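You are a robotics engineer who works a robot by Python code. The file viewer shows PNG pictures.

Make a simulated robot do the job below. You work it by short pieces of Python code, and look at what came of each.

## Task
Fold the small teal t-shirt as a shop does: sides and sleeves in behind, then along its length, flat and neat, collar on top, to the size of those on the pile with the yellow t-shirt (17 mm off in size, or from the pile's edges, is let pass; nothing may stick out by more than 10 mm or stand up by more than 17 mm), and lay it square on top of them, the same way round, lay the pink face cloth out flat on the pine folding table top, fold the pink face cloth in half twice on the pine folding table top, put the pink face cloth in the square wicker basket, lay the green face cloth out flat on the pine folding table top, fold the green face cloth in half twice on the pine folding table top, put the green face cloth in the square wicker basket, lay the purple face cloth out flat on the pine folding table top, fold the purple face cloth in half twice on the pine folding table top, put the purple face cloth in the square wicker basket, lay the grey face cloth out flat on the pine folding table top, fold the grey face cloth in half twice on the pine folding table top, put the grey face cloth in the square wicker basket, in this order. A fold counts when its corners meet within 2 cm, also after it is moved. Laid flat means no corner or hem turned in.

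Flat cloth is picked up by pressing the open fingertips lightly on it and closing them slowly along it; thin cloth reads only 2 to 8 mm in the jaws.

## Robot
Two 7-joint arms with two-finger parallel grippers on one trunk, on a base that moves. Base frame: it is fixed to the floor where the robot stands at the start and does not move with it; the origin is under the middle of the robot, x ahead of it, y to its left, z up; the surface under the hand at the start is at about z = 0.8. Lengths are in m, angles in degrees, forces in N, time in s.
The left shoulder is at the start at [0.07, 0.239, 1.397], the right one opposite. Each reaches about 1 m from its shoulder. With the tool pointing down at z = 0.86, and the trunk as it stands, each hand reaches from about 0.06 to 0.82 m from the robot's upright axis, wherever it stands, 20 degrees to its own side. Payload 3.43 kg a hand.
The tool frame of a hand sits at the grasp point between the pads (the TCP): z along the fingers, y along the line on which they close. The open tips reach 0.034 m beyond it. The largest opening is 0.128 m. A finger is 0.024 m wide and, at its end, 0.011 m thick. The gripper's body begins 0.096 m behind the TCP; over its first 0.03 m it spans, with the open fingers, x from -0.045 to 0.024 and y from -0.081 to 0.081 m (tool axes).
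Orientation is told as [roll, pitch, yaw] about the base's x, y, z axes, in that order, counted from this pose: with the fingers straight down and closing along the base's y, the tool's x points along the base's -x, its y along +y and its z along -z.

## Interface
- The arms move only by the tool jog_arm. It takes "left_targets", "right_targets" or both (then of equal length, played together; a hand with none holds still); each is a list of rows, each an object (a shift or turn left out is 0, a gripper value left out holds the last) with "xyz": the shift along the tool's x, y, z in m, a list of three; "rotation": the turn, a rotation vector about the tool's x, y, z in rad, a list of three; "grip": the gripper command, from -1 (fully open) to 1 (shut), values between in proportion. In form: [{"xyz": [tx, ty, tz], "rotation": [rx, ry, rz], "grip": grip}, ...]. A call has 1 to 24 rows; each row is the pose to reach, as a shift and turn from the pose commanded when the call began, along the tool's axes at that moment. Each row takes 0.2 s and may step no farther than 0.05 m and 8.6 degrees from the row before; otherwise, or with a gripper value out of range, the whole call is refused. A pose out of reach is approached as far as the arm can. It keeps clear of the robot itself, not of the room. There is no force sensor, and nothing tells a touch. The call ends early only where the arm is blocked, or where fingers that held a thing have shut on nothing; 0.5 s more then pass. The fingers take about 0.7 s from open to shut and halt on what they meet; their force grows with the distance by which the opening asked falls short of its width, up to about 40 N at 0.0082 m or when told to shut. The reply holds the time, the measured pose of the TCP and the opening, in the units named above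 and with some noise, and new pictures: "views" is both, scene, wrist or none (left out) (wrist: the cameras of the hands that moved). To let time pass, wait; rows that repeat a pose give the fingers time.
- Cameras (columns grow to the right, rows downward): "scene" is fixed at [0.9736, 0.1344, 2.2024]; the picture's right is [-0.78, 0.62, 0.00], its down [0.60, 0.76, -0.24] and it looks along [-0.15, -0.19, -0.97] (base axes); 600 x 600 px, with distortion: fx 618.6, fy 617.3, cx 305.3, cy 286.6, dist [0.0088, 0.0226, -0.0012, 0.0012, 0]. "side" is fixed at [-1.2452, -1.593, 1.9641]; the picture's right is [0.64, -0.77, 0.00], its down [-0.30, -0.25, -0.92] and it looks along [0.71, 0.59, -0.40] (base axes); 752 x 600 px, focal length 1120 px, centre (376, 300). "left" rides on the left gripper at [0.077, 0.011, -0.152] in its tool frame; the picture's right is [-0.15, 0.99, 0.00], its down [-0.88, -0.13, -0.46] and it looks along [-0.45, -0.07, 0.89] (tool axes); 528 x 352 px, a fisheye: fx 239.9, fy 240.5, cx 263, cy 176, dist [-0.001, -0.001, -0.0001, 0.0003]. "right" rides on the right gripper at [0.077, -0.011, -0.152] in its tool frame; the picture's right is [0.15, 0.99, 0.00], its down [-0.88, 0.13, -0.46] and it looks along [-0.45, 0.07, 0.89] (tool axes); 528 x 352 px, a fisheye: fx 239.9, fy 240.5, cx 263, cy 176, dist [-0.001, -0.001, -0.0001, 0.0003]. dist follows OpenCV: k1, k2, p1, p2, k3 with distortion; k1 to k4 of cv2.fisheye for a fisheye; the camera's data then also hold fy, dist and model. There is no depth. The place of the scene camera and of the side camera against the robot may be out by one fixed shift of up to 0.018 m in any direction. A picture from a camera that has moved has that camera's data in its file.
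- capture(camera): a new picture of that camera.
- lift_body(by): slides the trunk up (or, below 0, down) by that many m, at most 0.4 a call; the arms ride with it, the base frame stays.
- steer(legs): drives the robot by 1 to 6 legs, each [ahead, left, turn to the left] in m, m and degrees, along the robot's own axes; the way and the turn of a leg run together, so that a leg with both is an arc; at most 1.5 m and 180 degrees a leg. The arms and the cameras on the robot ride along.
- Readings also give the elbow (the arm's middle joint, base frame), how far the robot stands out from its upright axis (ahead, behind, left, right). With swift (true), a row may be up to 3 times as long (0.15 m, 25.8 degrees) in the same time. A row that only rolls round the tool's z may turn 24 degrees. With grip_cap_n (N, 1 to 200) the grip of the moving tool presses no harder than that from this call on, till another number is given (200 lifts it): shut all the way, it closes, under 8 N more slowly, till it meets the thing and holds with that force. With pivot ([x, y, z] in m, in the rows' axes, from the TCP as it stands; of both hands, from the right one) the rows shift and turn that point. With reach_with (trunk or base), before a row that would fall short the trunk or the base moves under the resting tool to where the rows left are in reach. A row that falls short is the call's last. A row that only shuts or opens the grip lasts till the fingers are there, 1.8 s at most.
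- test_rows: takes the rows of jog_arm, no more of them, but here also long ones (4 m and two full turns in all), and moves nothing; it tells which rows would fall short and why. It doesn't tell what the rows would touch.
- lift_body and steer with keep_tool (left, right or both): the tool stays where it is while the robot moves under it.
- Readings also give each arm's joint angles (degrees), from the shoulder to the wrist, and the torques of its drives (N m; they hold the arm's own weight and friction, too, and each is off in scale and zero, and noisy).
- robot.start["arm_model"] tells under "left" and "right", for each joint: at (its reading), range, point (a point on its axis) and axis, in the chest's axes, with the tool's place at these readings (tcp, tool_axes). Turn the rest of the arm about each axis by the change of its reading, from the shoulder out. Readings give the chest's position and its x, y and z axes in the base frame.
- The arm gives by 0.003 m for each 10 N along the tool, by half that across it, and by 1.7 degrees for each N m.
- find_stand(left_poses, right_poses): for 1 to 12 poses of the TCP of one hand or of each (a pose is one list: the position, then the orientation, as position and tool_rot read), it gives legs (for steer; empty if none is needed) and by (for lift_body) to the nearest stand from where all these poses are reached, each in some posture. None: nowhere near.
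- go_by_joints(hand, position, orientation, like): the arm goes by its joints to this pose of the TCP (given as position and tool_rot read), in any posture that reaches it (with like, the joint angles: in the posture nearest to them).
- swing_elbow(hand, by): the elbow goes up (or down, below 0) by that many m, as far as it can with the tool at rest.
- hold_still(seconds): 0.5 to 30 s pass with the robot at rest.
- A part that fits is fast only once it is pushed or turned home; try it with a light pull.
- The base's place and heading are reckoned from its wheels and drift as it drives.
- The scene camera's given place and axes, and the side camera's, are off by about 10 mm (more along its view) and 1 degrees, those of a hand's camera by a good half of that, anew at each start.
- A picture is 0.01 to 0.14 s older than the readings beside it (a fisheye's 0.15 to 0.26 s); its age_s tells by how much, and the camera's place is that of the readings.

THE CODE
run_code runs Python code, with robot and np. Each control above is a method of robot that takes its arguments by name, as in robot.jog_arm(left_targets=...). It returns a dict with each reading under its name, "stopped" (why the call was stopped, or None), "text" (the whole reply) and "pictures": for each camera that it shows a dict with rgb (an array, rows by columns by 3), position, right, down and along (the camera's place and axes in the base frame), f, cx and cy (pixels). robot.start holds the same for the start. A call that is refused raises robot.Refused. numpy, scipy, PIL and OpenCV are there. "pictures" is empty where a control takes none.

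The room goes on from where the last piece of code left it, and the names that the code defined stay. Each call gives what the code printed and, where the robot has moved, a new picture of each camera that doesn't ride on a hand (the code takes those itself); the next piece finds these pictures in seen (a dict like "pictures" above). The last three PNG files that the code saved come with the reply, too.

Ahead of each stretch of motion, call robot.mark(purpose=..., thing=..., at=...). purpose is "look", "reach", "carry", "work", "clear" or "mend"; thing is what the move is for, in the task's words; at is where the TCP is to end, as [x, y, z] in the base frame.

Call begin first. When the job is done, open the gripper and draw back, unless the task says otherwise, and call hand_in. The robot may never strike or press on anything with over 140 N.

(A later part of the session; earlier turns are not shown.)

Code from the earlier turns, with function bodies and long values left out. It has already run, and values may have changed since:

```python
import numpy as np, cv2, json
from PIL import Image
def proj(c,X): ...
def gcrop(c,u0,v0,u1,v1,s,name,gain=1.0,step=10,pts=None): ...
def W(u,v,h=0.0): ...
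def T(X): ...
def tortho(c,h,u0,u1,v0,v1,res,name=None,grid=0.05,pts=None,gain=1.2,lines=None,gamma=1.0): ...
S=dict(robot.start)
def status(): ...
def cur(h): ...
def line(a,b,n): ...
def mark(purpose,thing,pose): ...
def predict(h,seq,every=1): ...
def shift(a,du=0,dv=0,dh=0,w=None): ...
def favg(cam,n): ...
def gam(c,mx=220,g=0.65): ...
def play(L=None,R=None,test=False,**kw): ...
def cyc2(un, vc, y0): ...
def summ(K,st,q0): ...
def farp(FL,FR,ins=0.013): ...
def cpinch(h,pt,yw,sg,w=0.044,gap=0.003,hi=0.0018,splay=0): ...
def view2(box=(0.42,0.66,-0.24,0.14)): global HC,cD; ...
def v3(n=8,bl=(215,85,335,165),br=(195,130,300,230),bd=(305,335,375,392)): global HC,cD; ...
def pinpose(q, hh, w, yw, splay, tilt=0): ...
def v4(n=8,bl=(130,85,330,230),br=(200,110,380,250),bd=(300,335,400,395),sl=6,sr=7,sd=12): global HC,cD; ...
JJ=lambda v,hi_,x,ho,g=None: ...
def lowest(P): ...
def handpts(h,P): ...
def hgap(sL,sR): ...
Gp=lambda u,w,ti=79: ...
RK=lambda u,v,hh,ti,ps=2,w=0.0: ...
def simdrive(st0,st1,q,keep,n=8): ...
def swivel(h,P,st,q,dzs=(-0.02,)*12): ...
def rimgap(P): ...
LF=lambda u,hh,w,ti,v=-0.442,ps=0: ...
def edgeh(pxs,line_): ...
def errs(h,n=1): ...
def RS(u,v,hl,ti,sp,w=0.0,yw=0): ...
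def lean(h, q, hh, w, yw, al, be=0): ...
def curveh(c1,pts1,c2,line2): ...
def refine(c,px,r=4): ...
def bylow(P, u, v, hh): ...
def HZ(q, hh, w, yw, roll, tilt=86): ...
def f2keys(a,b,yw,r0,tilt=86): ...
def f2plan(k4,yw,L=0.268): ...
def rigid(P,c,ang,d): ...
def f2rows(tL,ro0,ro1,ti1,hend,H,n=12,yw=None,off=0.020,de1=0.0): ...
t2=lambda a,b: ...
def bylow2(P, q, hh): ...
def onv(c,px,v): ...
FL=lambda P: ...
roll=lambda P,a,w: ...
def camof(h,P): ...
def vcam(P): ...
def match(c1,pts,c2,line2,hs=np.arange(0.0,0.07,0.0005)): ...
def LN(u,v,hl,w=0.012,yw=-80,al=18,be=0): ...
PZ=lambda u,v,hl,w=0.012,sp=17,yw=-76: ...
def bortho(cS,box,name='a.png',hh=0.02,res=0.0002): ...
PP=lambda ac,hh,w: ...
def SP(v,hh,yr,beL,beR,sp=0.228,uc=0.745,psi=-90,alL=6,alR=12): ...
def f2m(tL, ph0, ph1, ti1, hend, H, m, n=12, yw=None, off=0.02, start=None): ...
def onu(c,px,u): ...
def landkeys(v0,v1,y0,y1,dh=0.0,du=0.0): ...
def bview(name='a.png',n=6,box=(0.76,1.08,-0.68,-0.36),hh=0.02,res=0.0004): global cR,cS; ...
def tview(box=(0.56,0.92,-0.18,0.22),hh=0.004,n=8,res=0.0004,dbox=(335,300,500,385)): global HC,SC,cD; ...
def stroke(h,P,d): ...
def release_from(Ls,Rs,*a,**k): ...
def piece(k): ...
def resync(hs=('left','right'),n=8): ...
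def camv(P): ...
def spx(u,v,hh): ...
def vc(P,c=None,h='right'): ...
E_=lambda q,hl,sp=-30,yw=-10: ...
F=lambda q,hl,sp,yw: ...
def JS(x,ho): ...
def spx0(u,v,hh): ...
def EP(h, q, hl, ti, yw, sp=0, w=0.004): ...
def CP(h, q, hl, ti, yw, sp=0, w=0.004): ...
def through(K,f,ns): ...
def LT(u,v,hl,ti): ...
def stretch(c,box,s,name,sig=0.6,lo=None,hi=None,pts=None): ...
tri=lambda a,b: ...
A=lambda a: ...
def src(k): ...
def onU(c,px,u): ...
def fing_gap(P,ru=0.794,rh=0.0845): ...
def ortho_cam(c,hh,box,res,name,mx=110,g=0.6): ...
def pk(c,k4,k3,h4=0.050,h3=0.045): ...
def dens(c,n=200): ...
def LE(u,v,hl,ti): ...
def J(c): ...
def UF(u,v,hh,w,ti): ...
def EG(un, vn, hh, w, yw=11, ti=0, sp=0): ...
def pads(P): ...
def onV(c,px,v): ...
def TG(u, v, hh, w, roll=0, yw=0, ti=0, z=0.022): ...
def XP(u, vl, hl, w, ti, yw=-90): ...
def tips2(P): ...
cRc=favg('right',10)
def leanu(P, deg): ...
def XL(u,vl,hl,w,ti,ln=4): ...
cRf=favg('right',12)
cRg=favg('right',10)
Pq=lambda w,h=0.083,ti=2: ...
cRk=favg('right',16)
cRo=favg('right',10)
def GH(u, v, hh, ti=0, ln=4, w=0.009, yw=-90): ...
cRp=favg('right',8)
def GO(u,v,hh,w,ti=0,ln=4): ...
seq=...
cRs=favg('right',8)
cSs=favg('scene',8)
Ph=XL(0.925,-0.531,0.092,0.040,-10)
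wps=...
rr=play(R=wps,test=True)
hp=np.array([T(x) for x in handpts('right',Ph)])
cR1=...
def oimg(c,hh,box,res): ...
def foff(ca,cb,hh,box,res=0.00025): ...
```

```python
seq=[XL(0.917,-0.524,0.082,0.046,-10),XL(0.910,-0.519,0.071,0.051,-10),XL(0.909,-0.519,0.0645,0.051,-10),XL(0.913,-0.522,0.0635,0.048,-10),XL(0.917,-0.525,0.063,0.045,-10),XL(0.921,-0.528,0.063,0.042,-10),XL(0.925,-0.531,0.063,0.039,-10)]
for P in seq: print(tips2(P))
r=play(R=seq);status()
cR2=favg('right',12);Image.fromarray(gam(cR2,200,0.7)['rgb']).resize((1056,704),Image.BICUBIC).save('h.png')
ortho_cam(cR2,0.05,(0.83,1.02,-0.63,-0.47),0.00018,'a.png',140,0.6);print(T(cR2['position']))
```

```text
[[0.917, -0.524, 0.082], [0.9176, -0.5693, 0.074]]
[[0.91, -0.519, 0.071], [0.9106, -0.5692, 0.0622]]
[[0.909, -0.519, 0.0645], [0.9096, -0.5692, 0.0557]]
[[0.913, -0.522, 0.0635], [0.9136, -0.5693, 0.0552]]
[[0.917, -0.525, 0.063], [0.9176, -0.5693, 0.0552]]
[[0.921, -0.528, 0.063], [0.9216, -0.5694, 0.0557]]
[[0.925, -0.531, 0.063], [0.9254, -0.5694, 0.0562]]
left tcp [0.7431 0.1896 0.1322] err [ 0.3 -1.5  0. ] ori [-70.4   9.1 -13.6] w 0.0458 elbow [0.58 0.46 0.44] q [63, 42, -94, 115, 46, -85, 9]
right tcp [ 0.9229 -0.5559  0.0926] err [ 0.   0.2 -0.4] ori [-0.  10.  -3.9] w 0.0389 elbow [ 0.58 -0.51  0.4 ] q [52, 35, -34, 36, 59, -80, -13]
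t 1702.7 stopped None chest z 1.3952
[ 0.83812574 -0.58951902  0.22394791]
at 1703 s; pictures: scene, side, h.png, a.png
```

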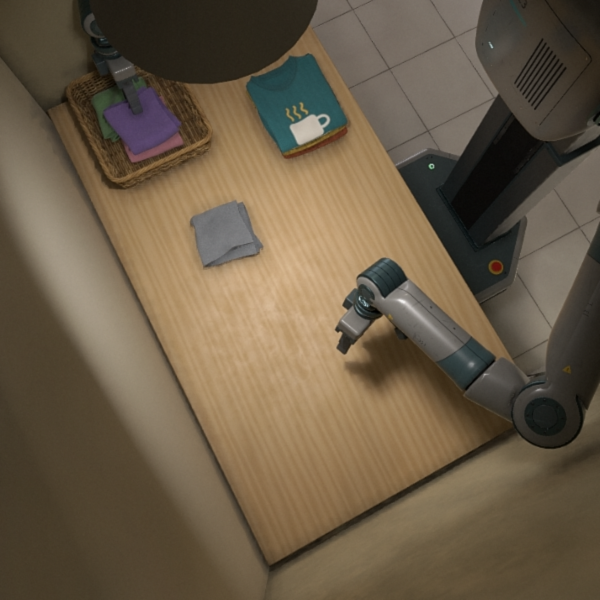

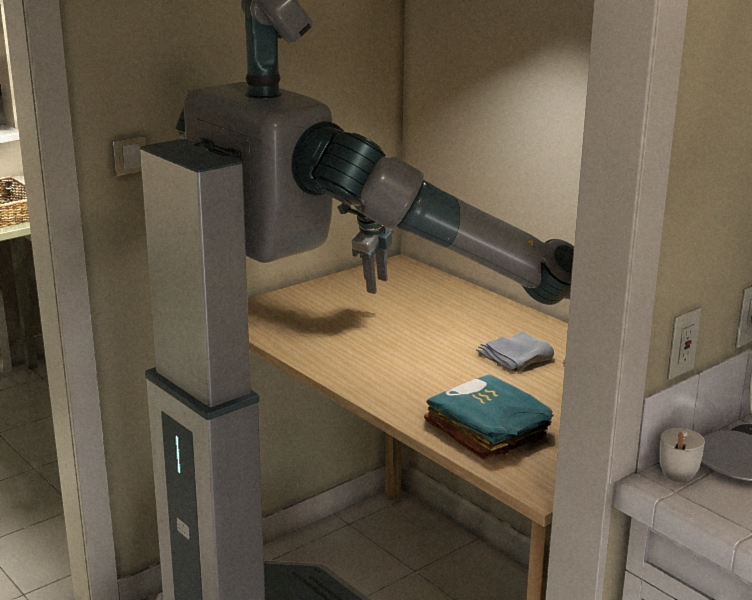

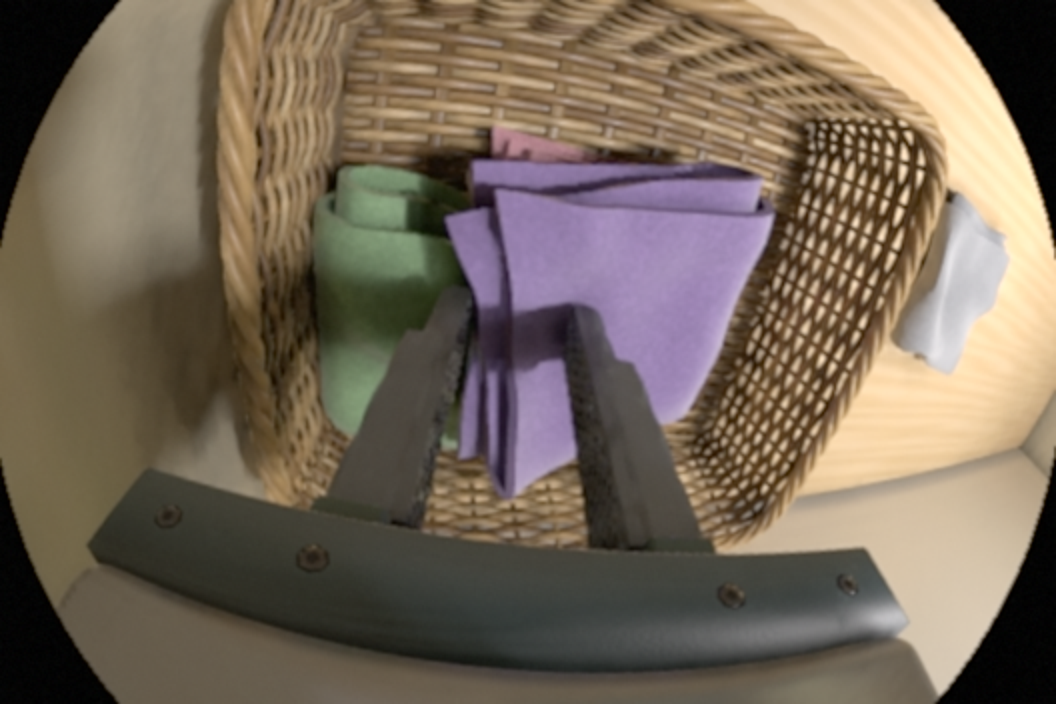

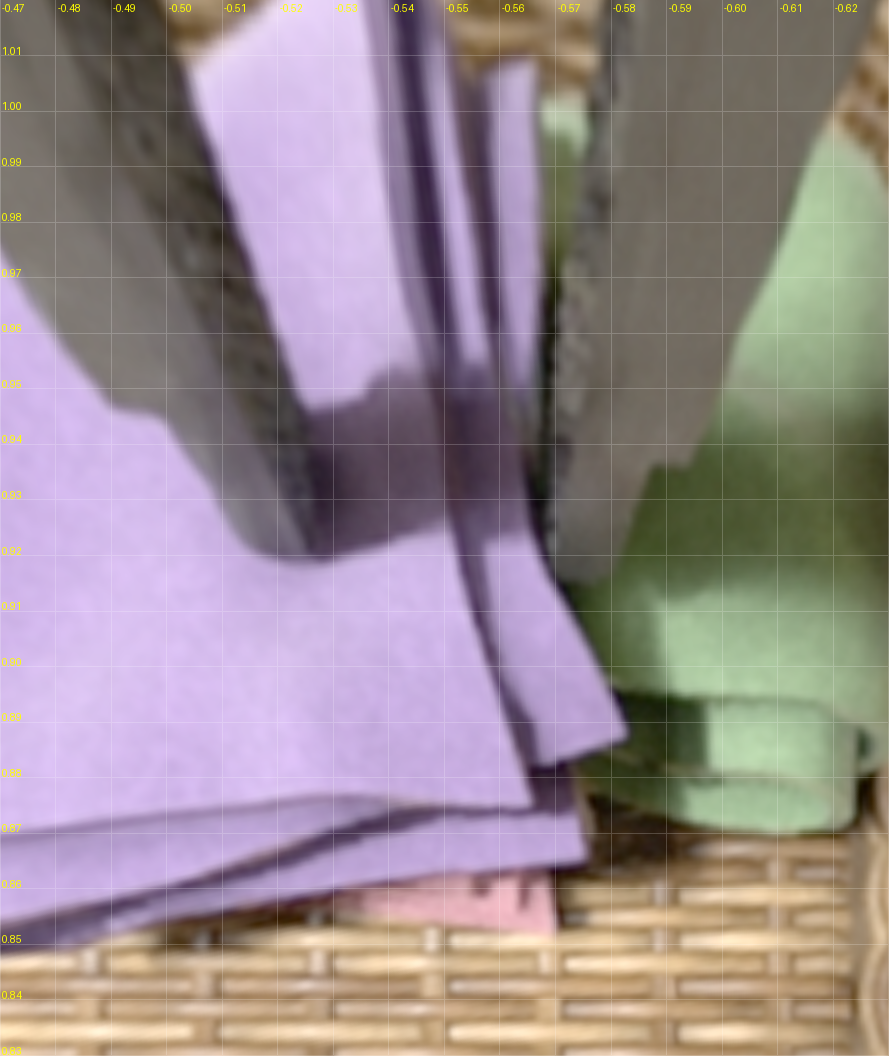

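```python
seq=[XL(0.925,-0.528,0.0625,0.041,-10),XL(0.925,-0.524,0.062,0.043,-10.5),XL(0.925,-0.521,0.062,0.044,-11),XL(0.925,-0.518,0.062,0.045,-11.5)]
for P in seq: print(tips2(P))
r=play(R=seq);status()
cR3=favg('right',12);Image.fromarray(gam(cR3,200,0.7)['rgb']).resize((1056,704),Image.BICUBIC).save('h.png')
ortho_cam(cR3,0.05,(0.83,1.02,-0.63,-0.47),0.00018,'a.png',140,0.6);print(T(cR3['position']))
cS3=favg('scene',8);tortho(gam(dict(cS3),165,0.9),0.055,0.80,1.06,-0.64,-0.36,0.0003,'b.png',grid=0.01,gain=1.0)
```

```text
[[0.925, -0.528, 0.0625], [0.9254, -0.5684, 0.0554]]
[[0.925, -0.524, 0.062], [0.9256, -0.5663, 0.0542]]
[[0.925, -0.521, 0.062], [0.9256, -0.5642, 0.0536]]
[[0.925, -0.518, 0.062], [0.9256, -0.5621, 0.053]]
left tcp [0.7433 0.1897 0.1322] err [ 0.4 -1.3  0. ] ori [-70.4   9.1 -13.6] w 0.0458 elbow [0.58 0.46 0.44] q [63, 42, -94, 115, 46, -85, 9]
right tcp [ 0.9235 -0.5464  0.0908] err [0.5 0.4 0. ] ori [-0.  11.9 -3.9] w 0.0429 elbow [ 0.58 -0.51  0.39] q [52, 35, -34, 36, 60, -80, -13]
t 1704.2 stopped None chest z 1.3952
[ 0.83880682 -0.58448045  0.22093613]
at 1704 s; pictures: scene, side, h.png, a.png, b.png
```

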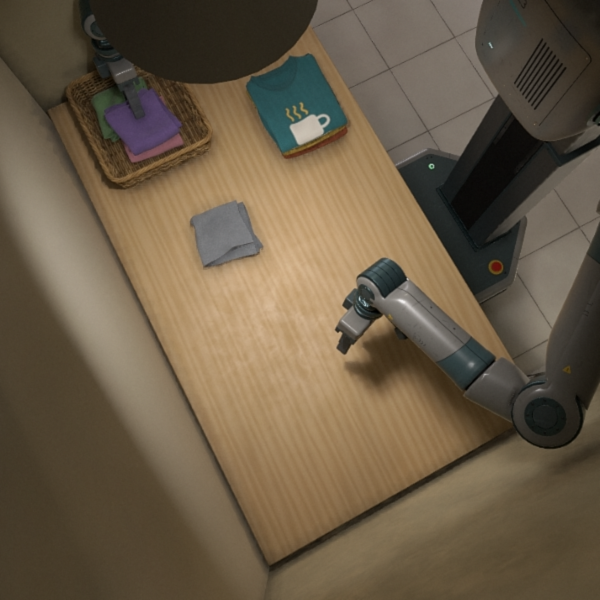

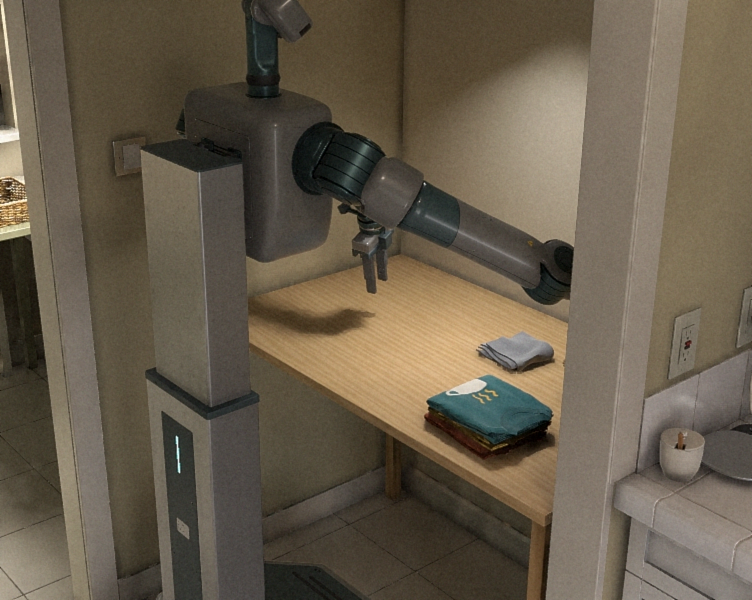

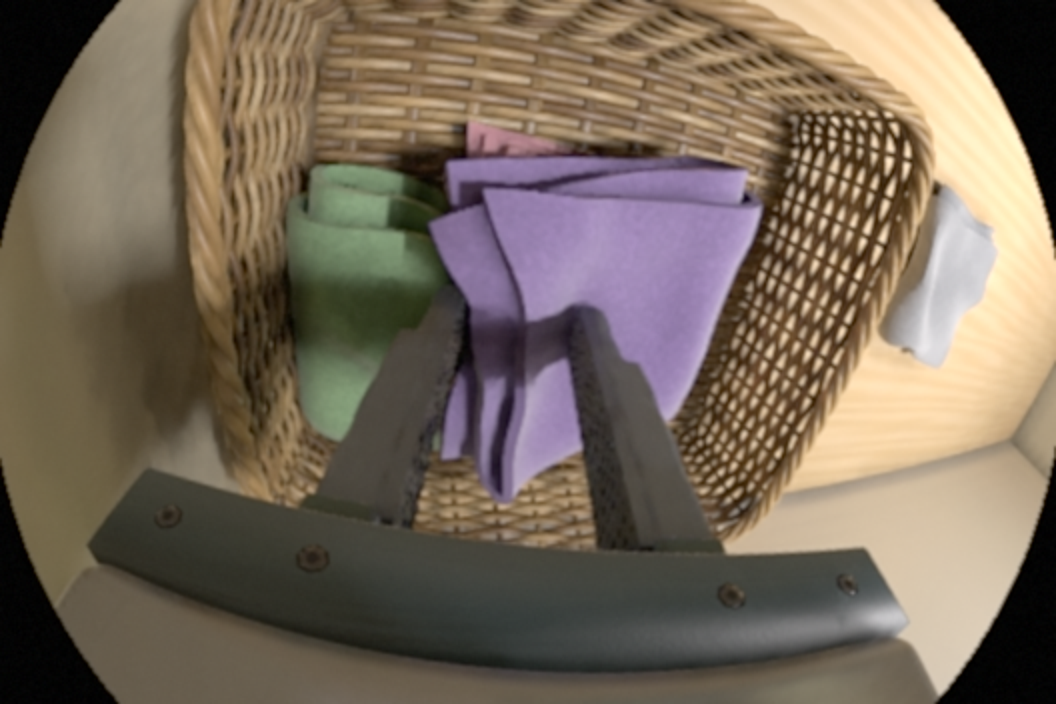

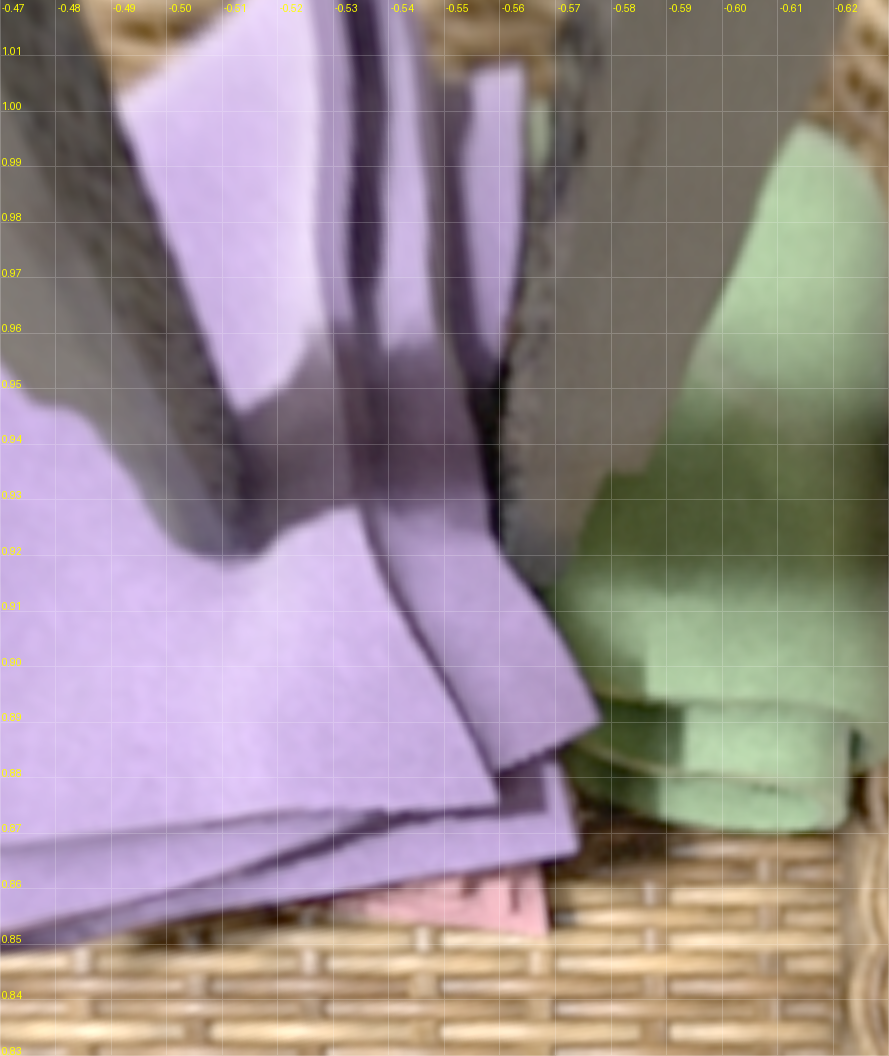

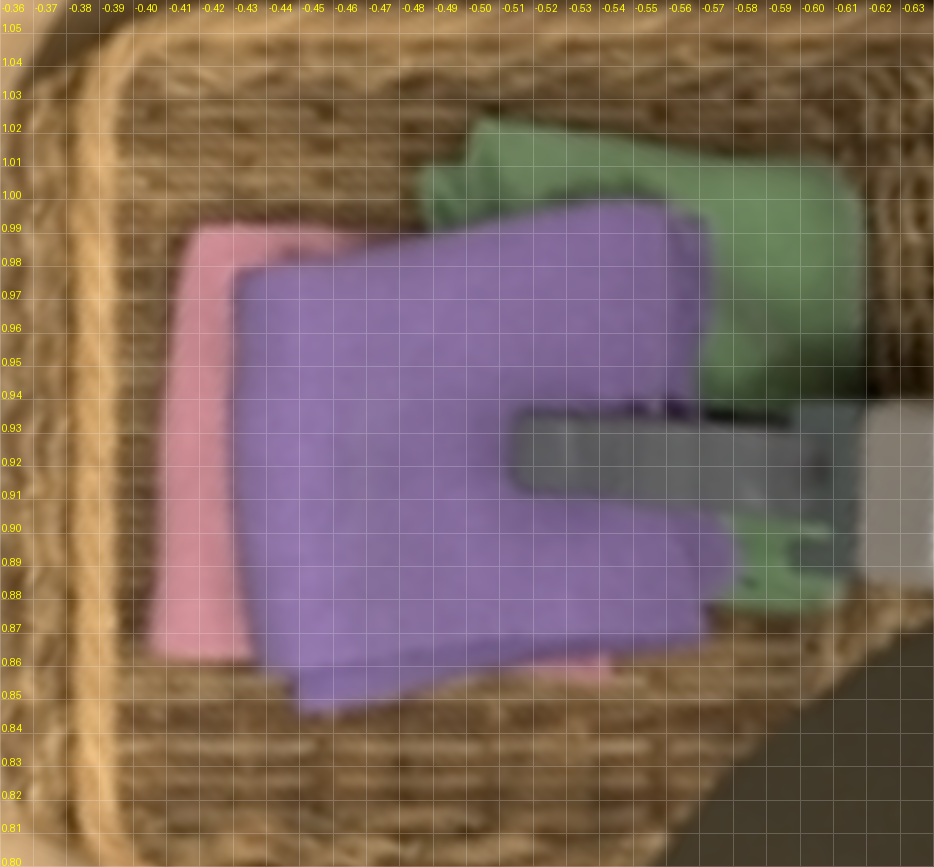

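```python
seq=[XL(0.925,-0.521,0.0595,0.043,-12),XL(0.925,-0.525,0.058,0.040,-13),XL(0.925,-0.528,0.057,0.034,-13),XL(0.925,-0.531,0.0565,0.027,-13)]
for P in seq: print(tips2(P),np.array([T(x) for x in handpts('right',P)])[:,1].min().round(3))
r=play(R=seq);status()
cR4=favg('right',12);Image.fromarray(gam(cR4,200,0.7)['rgb']).resize((1056,704),Image.BICUBIC).save('h.png')
gcrop(gam(cR4,120,0.55),180,55,320,260,5,'a.png',step=0);print(T(cR4['position']))
cS4=favg('scene',8);tortho(gam(dict(cS4),165,0.9),0.055,0.80,1.06,-0.64,-0.36,0.0003,'b.png',grid=0.01,gain=1.0)
```

```text
[[0.925, -0.521, 0.0595], [0.9256, -0.5631, 0.0506]] -0.655
[[0.925, -0.525, 0.058], [0.9256, -0.564, 0.049]] -0.659
[[0.925, -0.528, 0.057], [0.9256, -0.5611, 0.0494]] -0.659
[[0.925, -0.531, 0.0565], [0.9254, -0.5573, 0.0504]] -0.659
left tcp [0.7434 0.1899 0.132 ] err [ 0.5 -1.1 -0.2] ori [-70.4   9.1 -13.6] w 0.0458 elbow [0.58 0.46 0.44] q [63, 42, -94, 115, 46, -85, 9]
right tcp [ 0.9238 -0.5519  0.0867] err [ 0.9 -0.1  0.2] ori [-0.  13.3 -4.1] w 0.027 elbow [ 0.59 -0.5   0.4 ] q [53, 34, -33, 31, 61, -79, -17]
t 1706.3 stopped None chest z 1.3952
[ 0.83880728 -0.59325945  0.21559701]
at 1709 s; pictures: scene, side, h.png, a.png, b.png
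```

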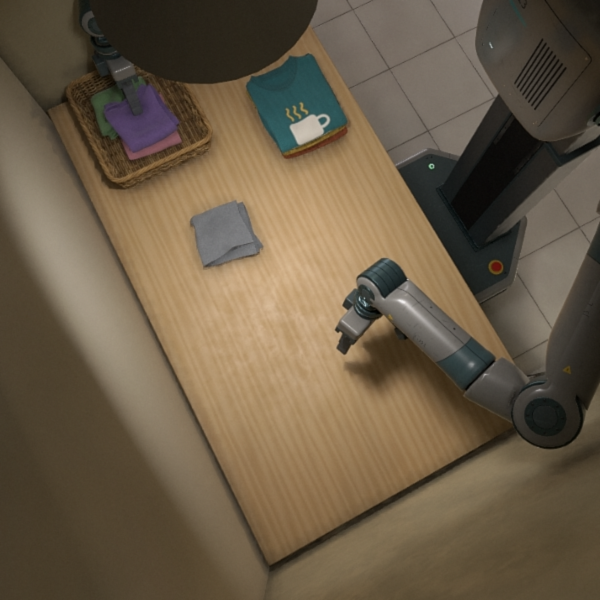

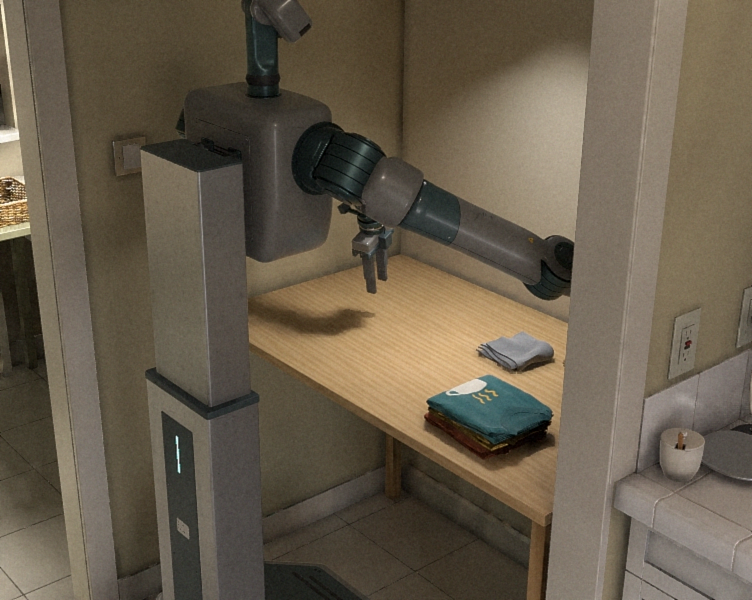

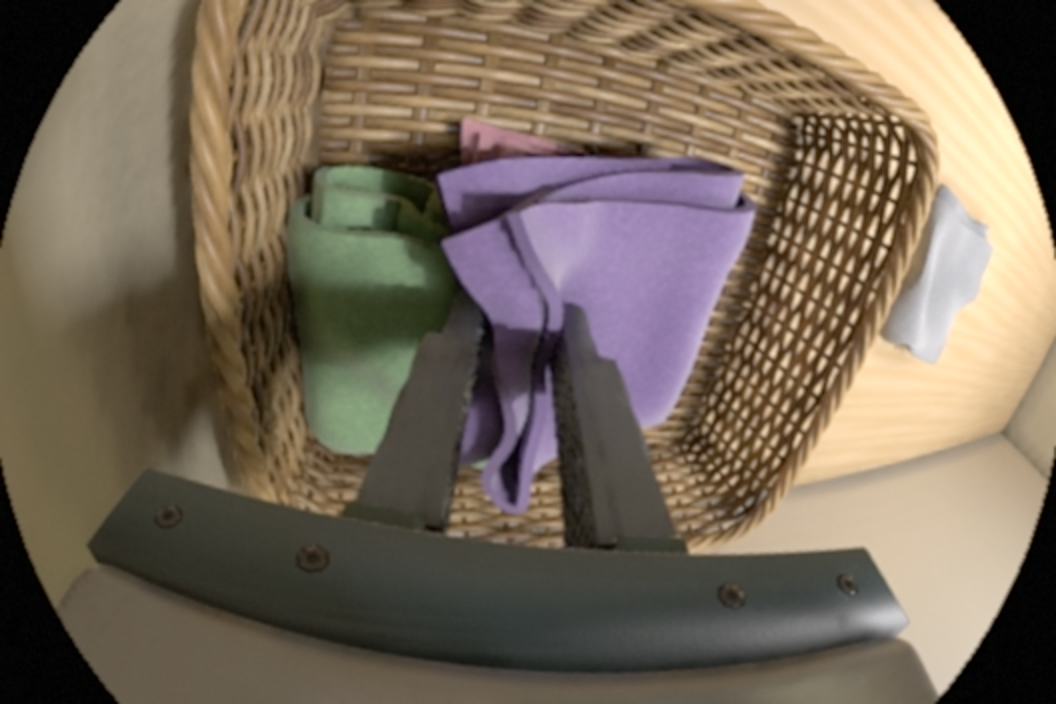

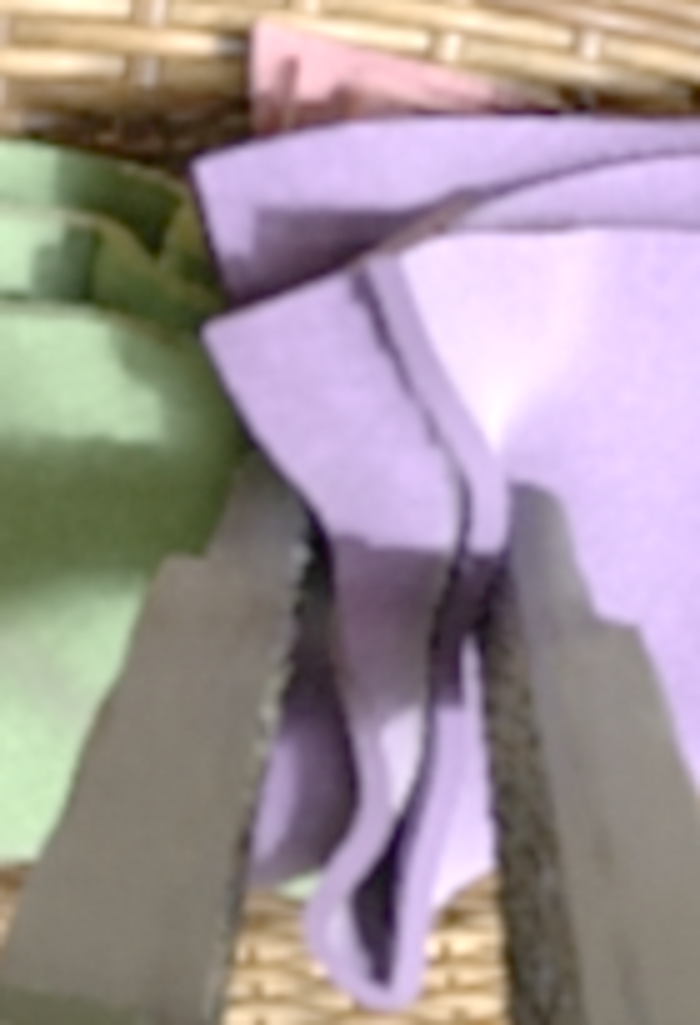

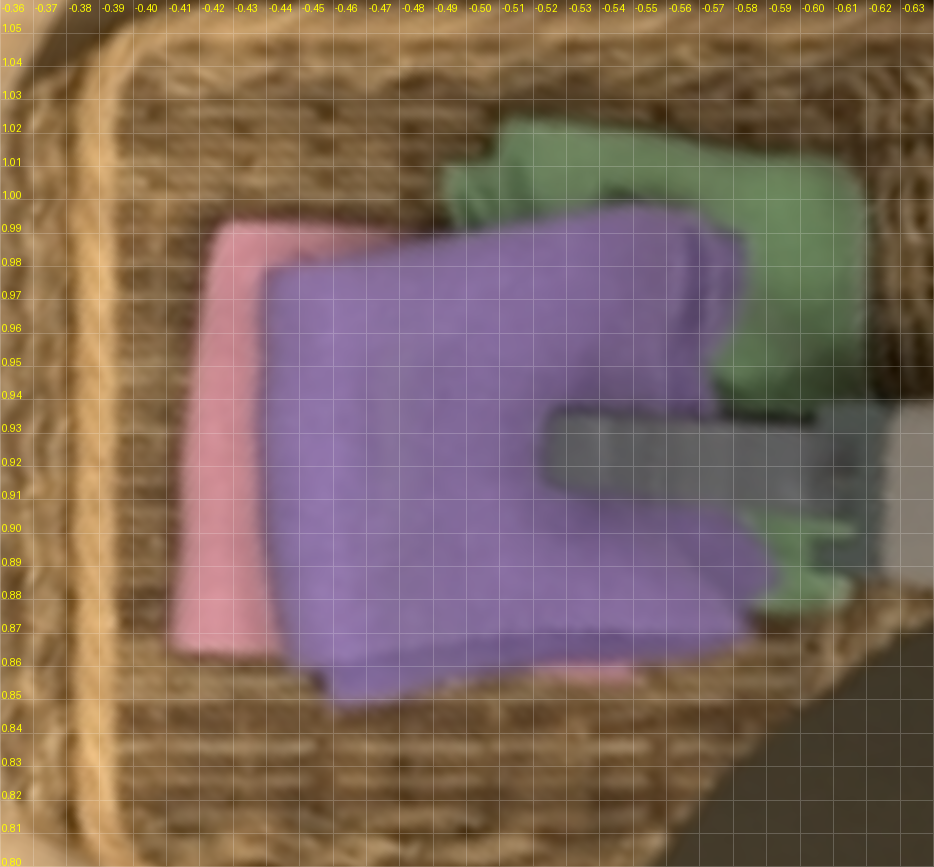

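```python
Pl=XL(0.925,-0.531,0.0565,0.013,-13)
seq=[XL(0.925,-0.531,0.0565,0.021,-13),XL(0.925,-0.531,0.0565,0.016,-13)]+[(Pl[0],Pl[1],0.0)]*2
r=play(R=seq);status()
cR5=favg('right',8);gcrop(gam(cR5,120,0.55),180,55,320,260,5,'b.png',step=0)
print(S['right_width'])
```

```text
left tcp [0.7434 0.1899 0.132 ] err [ 0.5 -1.1 -0.2] ori [-70.4   9.1 -13.6] w 0.0458 elbow [0.58 0.46 0.44] q [63, 42, -94, 115, 46, -85, 9]
right tcp [ 0.924  -0.5452  0.0884] err [ 1.2 -0.3  0.3] ori [ 0.1 13.1 -3.8] w 0.0145 elbow [ 0.59 -0.5   0.4 ] q [52, 34, -33, 33, 61, -80, -15]
t 1710.2 stopped None chest z 1.3952
0.0145
at 1716 s; pictures: scene, side, b.png
```

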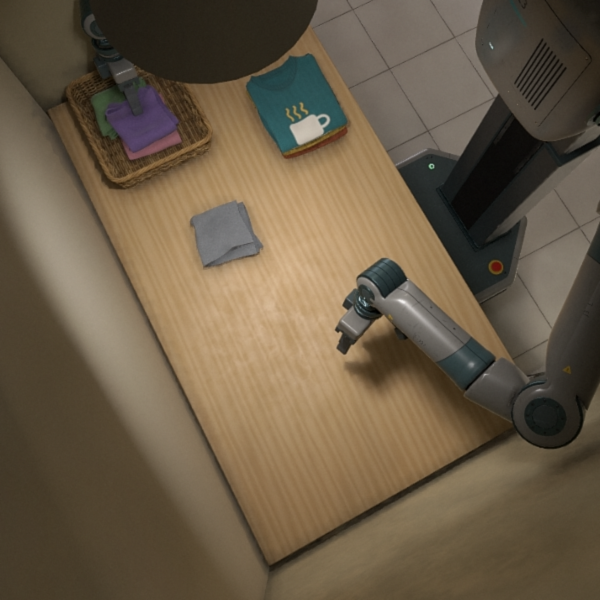

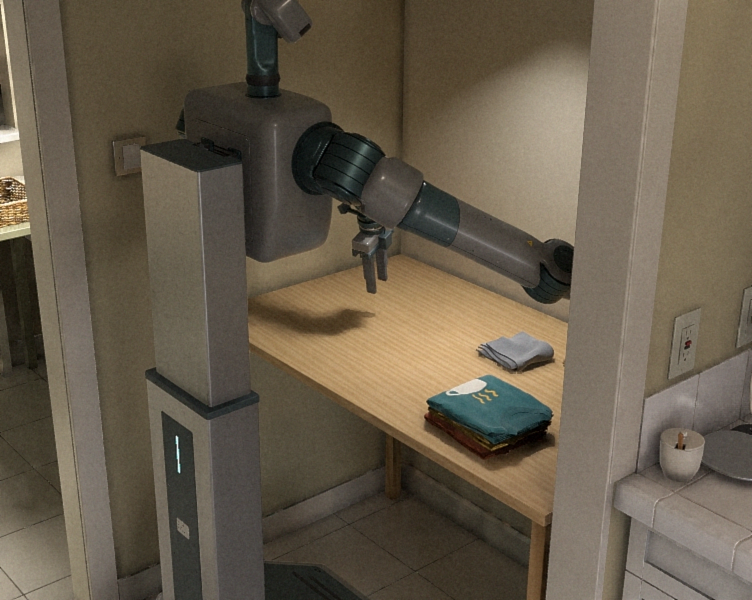

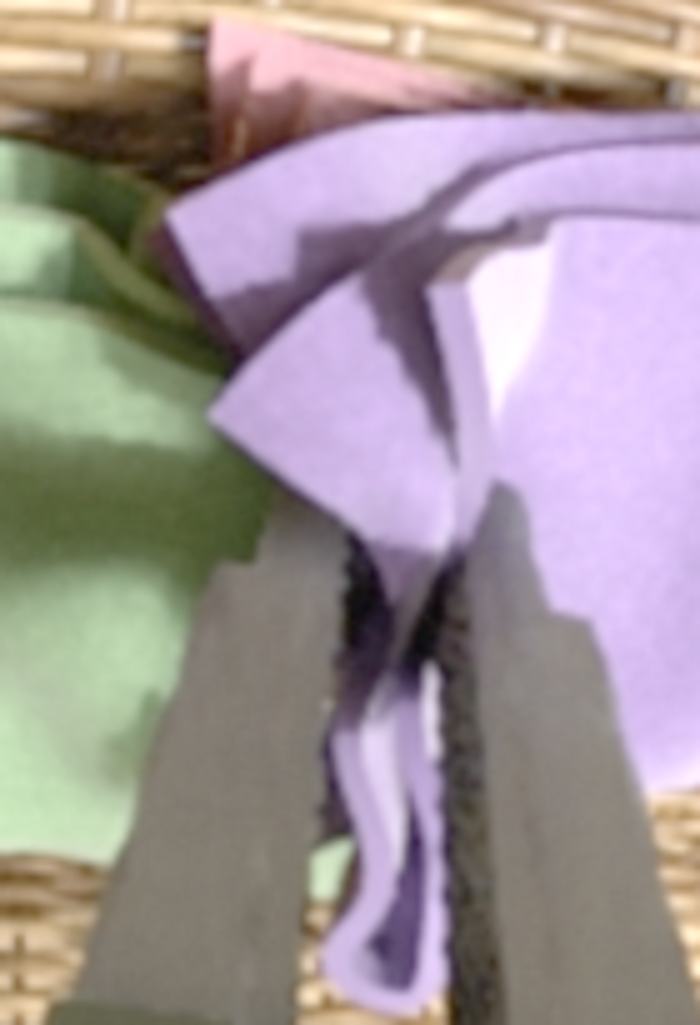

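```python
P0=cur('right');P1=shift(P0,0.0,0.002,0.015)
r=play(R=line(P0,P1,3));status()
cR6=favg('right',10);Image.fromarray(gam(cR6,200,0.7)['rgb']).resize((1056,704),Image.BICUBIC).save('h.png')
gcrop(gam(cR6,120,0.55),150,45,320,260,5,'a.png',step=0);print(T(cR6['position']))
cS6=favg('scene',8);tortho(gam(dict(cS6),165,0.9),0.055,0.80,1.06,-0.64,-0.36,0.0003,'b.png',grid=0.01,gain=1.0)
```

```text
left tcp [0.7435 0.1896 0.1321] err [ 0.7 -1.4 -0.1] ori [-70.4   9.1 -13.6] w 0.0458 elbow [0.58 0.46 0.44] q [63, 42, -94, 115, 46, -85, 9]
right tcp [ 0.9234 -0.5432  0.1022] err [ 0.6 -0.2 -0.9] ori [ 0.1 13.  -4.1] w 0.0139 elbow [ 0.58 -0.51  0.4 ] q [51, 36, -32, 38, 61, -82, -12]
t 1720.3 stopped None chest z 1.3952
[ 0.8384834  -0.58412069  0.23146405]
at 1720 s; pictures: scene, side, h.png, a.png, b.png
```

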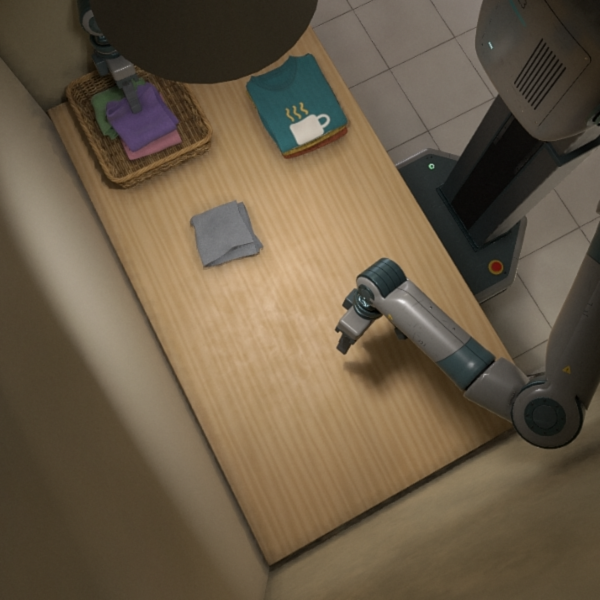

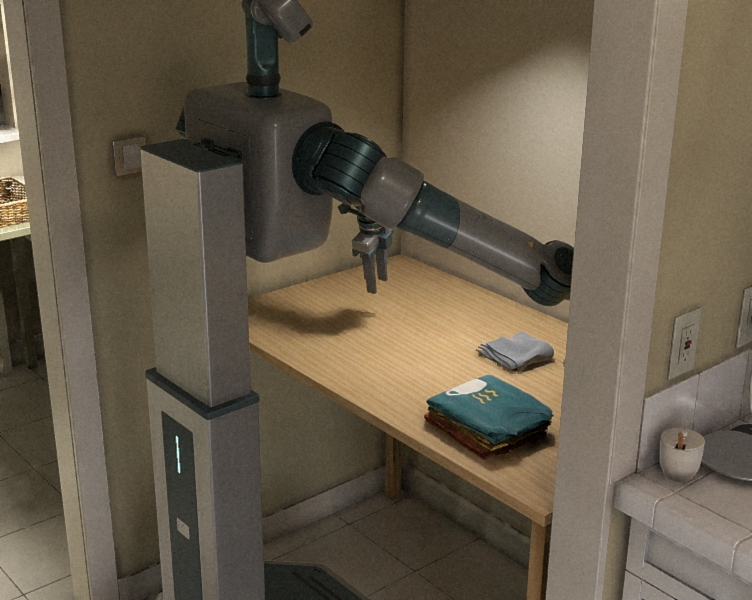

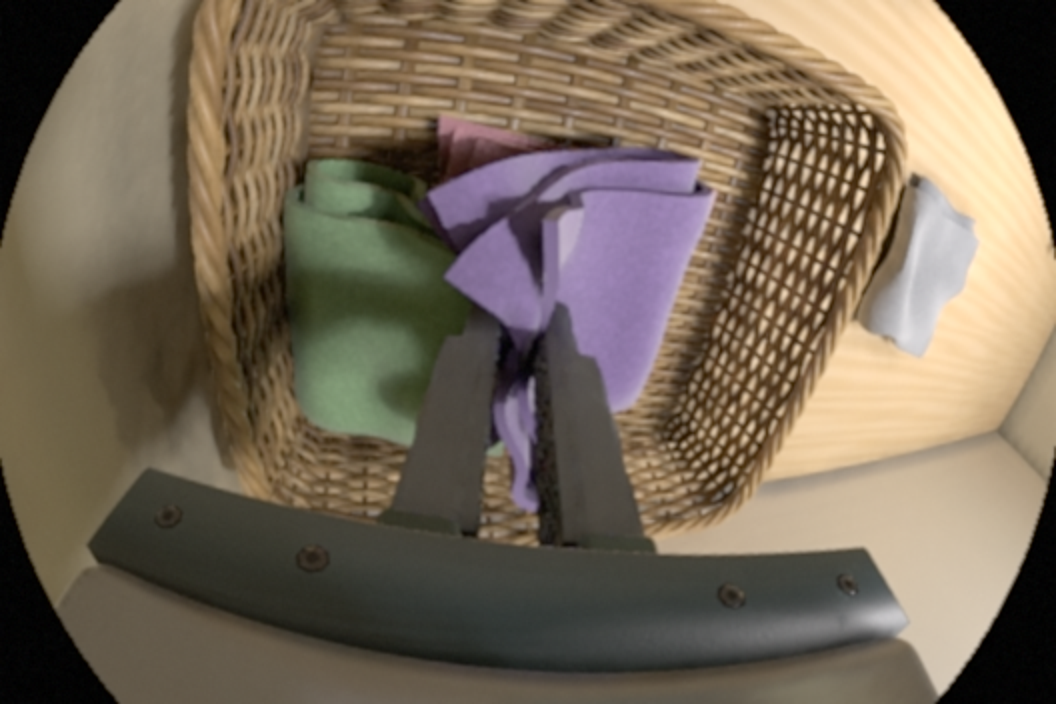

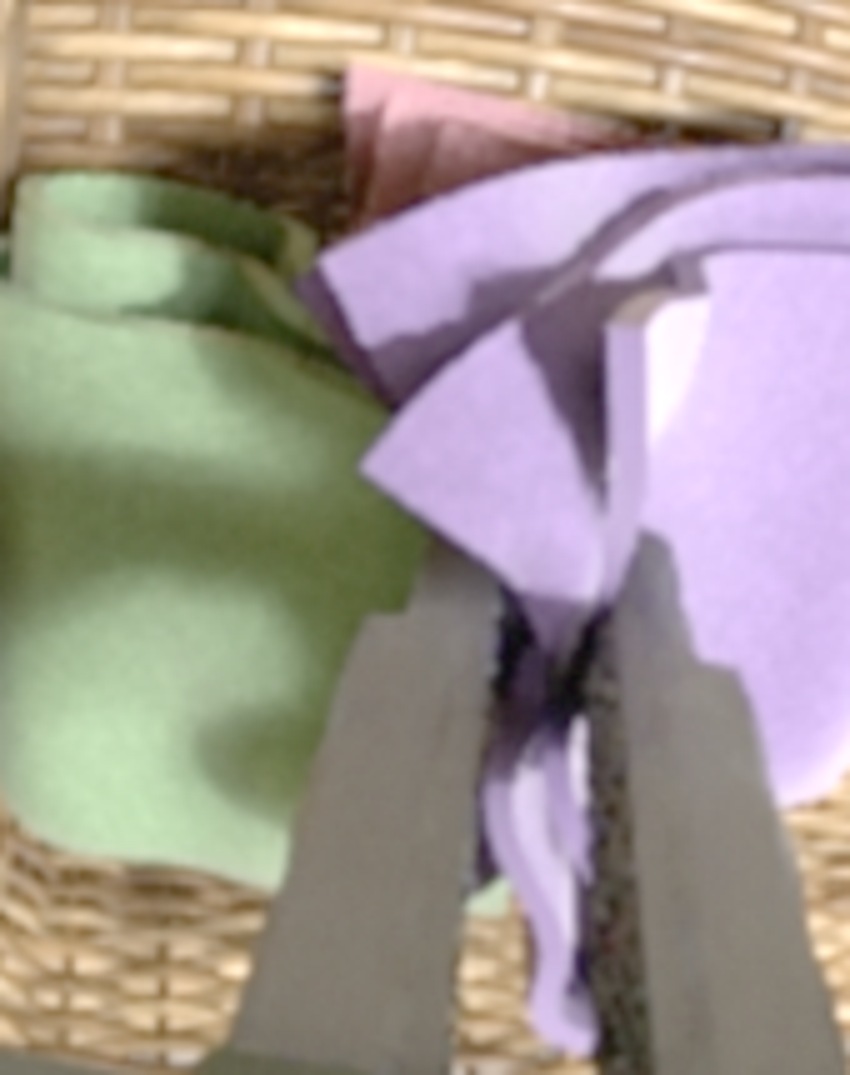

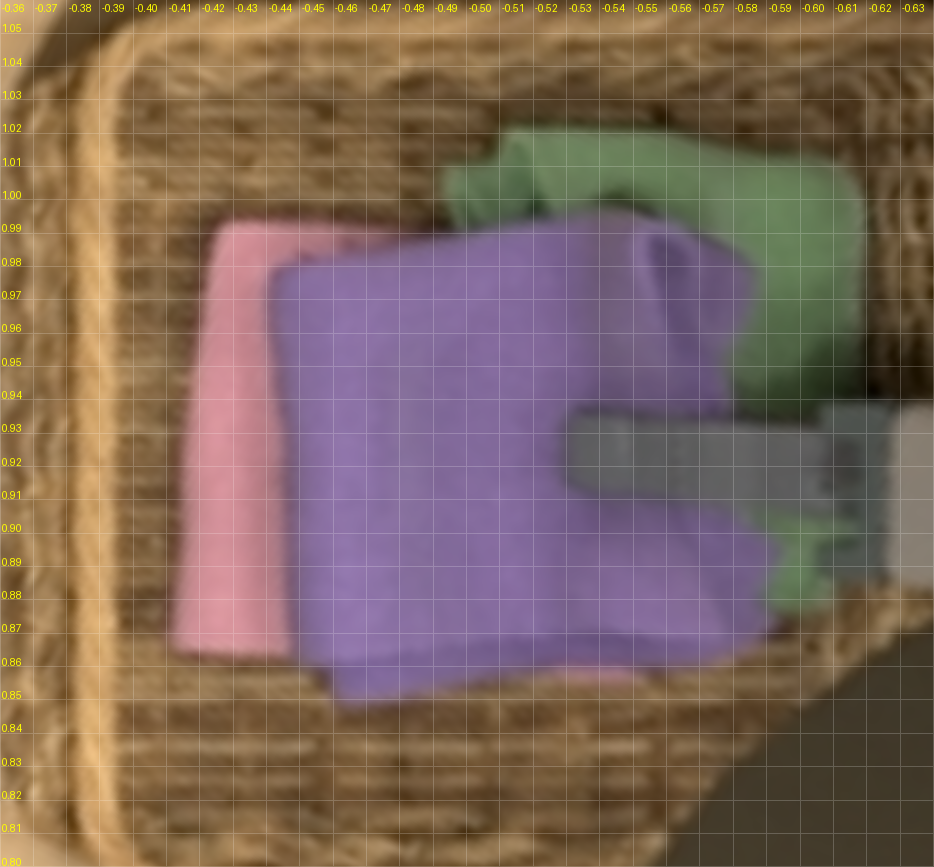

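```python
print(tips2((cur('right')[0],cur('right')[1],0.0139)))
seq=[XL(0.925,-0.5285,0.068,0.019,-13),XL(0.925,-0.5285,0.067,0.024,-13),XL(0.925,-0.5285,0.067,0.029,-13)]
for P in seq: print(tips2(P))
r=play(R=seq);status()
cR7=favg('right',10);Image.fromarray(gam(cR7,200,0.7)['rgb']).resize((1056,704),Image.BICUBIC).save('h.png')
gcrop(gam(cR7,120,0.55),150,45,320,260,5,'a.png',step=0);print(T(cR7['position']))
cS7=favg('scene',8);tortho(gam(dict(cS7),165,0.9),0.055,0.80,1.06,-0.64,-0.36,0.0003,'b.png',grid=0.01,gain=1.0)
```

```text
[[0.925, -0.5286, 0.0716], [0.9252, -0.5421, 0.0685]]
[[0.925, -0.5285, 0.068], [0.9252, -0.547, 0.0637]]
[[0.925, -0.5285, 0.067], [0.9254, -0.5519, 0.0616]]
[[0.925, -0.5285, 0.067], [0.9254, -0.5568, 0.0605]]
left tcp [0.7434 0.1897 0.132 ] err [ 0.5 -1.3 -0.2] ori [-70.4   9.1 -13.6] w 0.0458 elbow [0.58 0.46 0.44] q [63, 42, -94, 115, 46, -85, 9]
right tcp [ 0.9235 -0.5502  0.0963] err [ 0.6  0.1 -0.5] ori [ 0.2 13.2 -3.9] w 0.0293 elbow [ 0.59 -0.51  0.4 ] q [52, 35, -32, 34, 61, -81, -15]
t 1721.7 stopped None chest z 1.3952
[ 0.8388745  -0.59163334  0.22557425]
at 1722 s; pictures: scene, side, h.png, a.png, b.png
```

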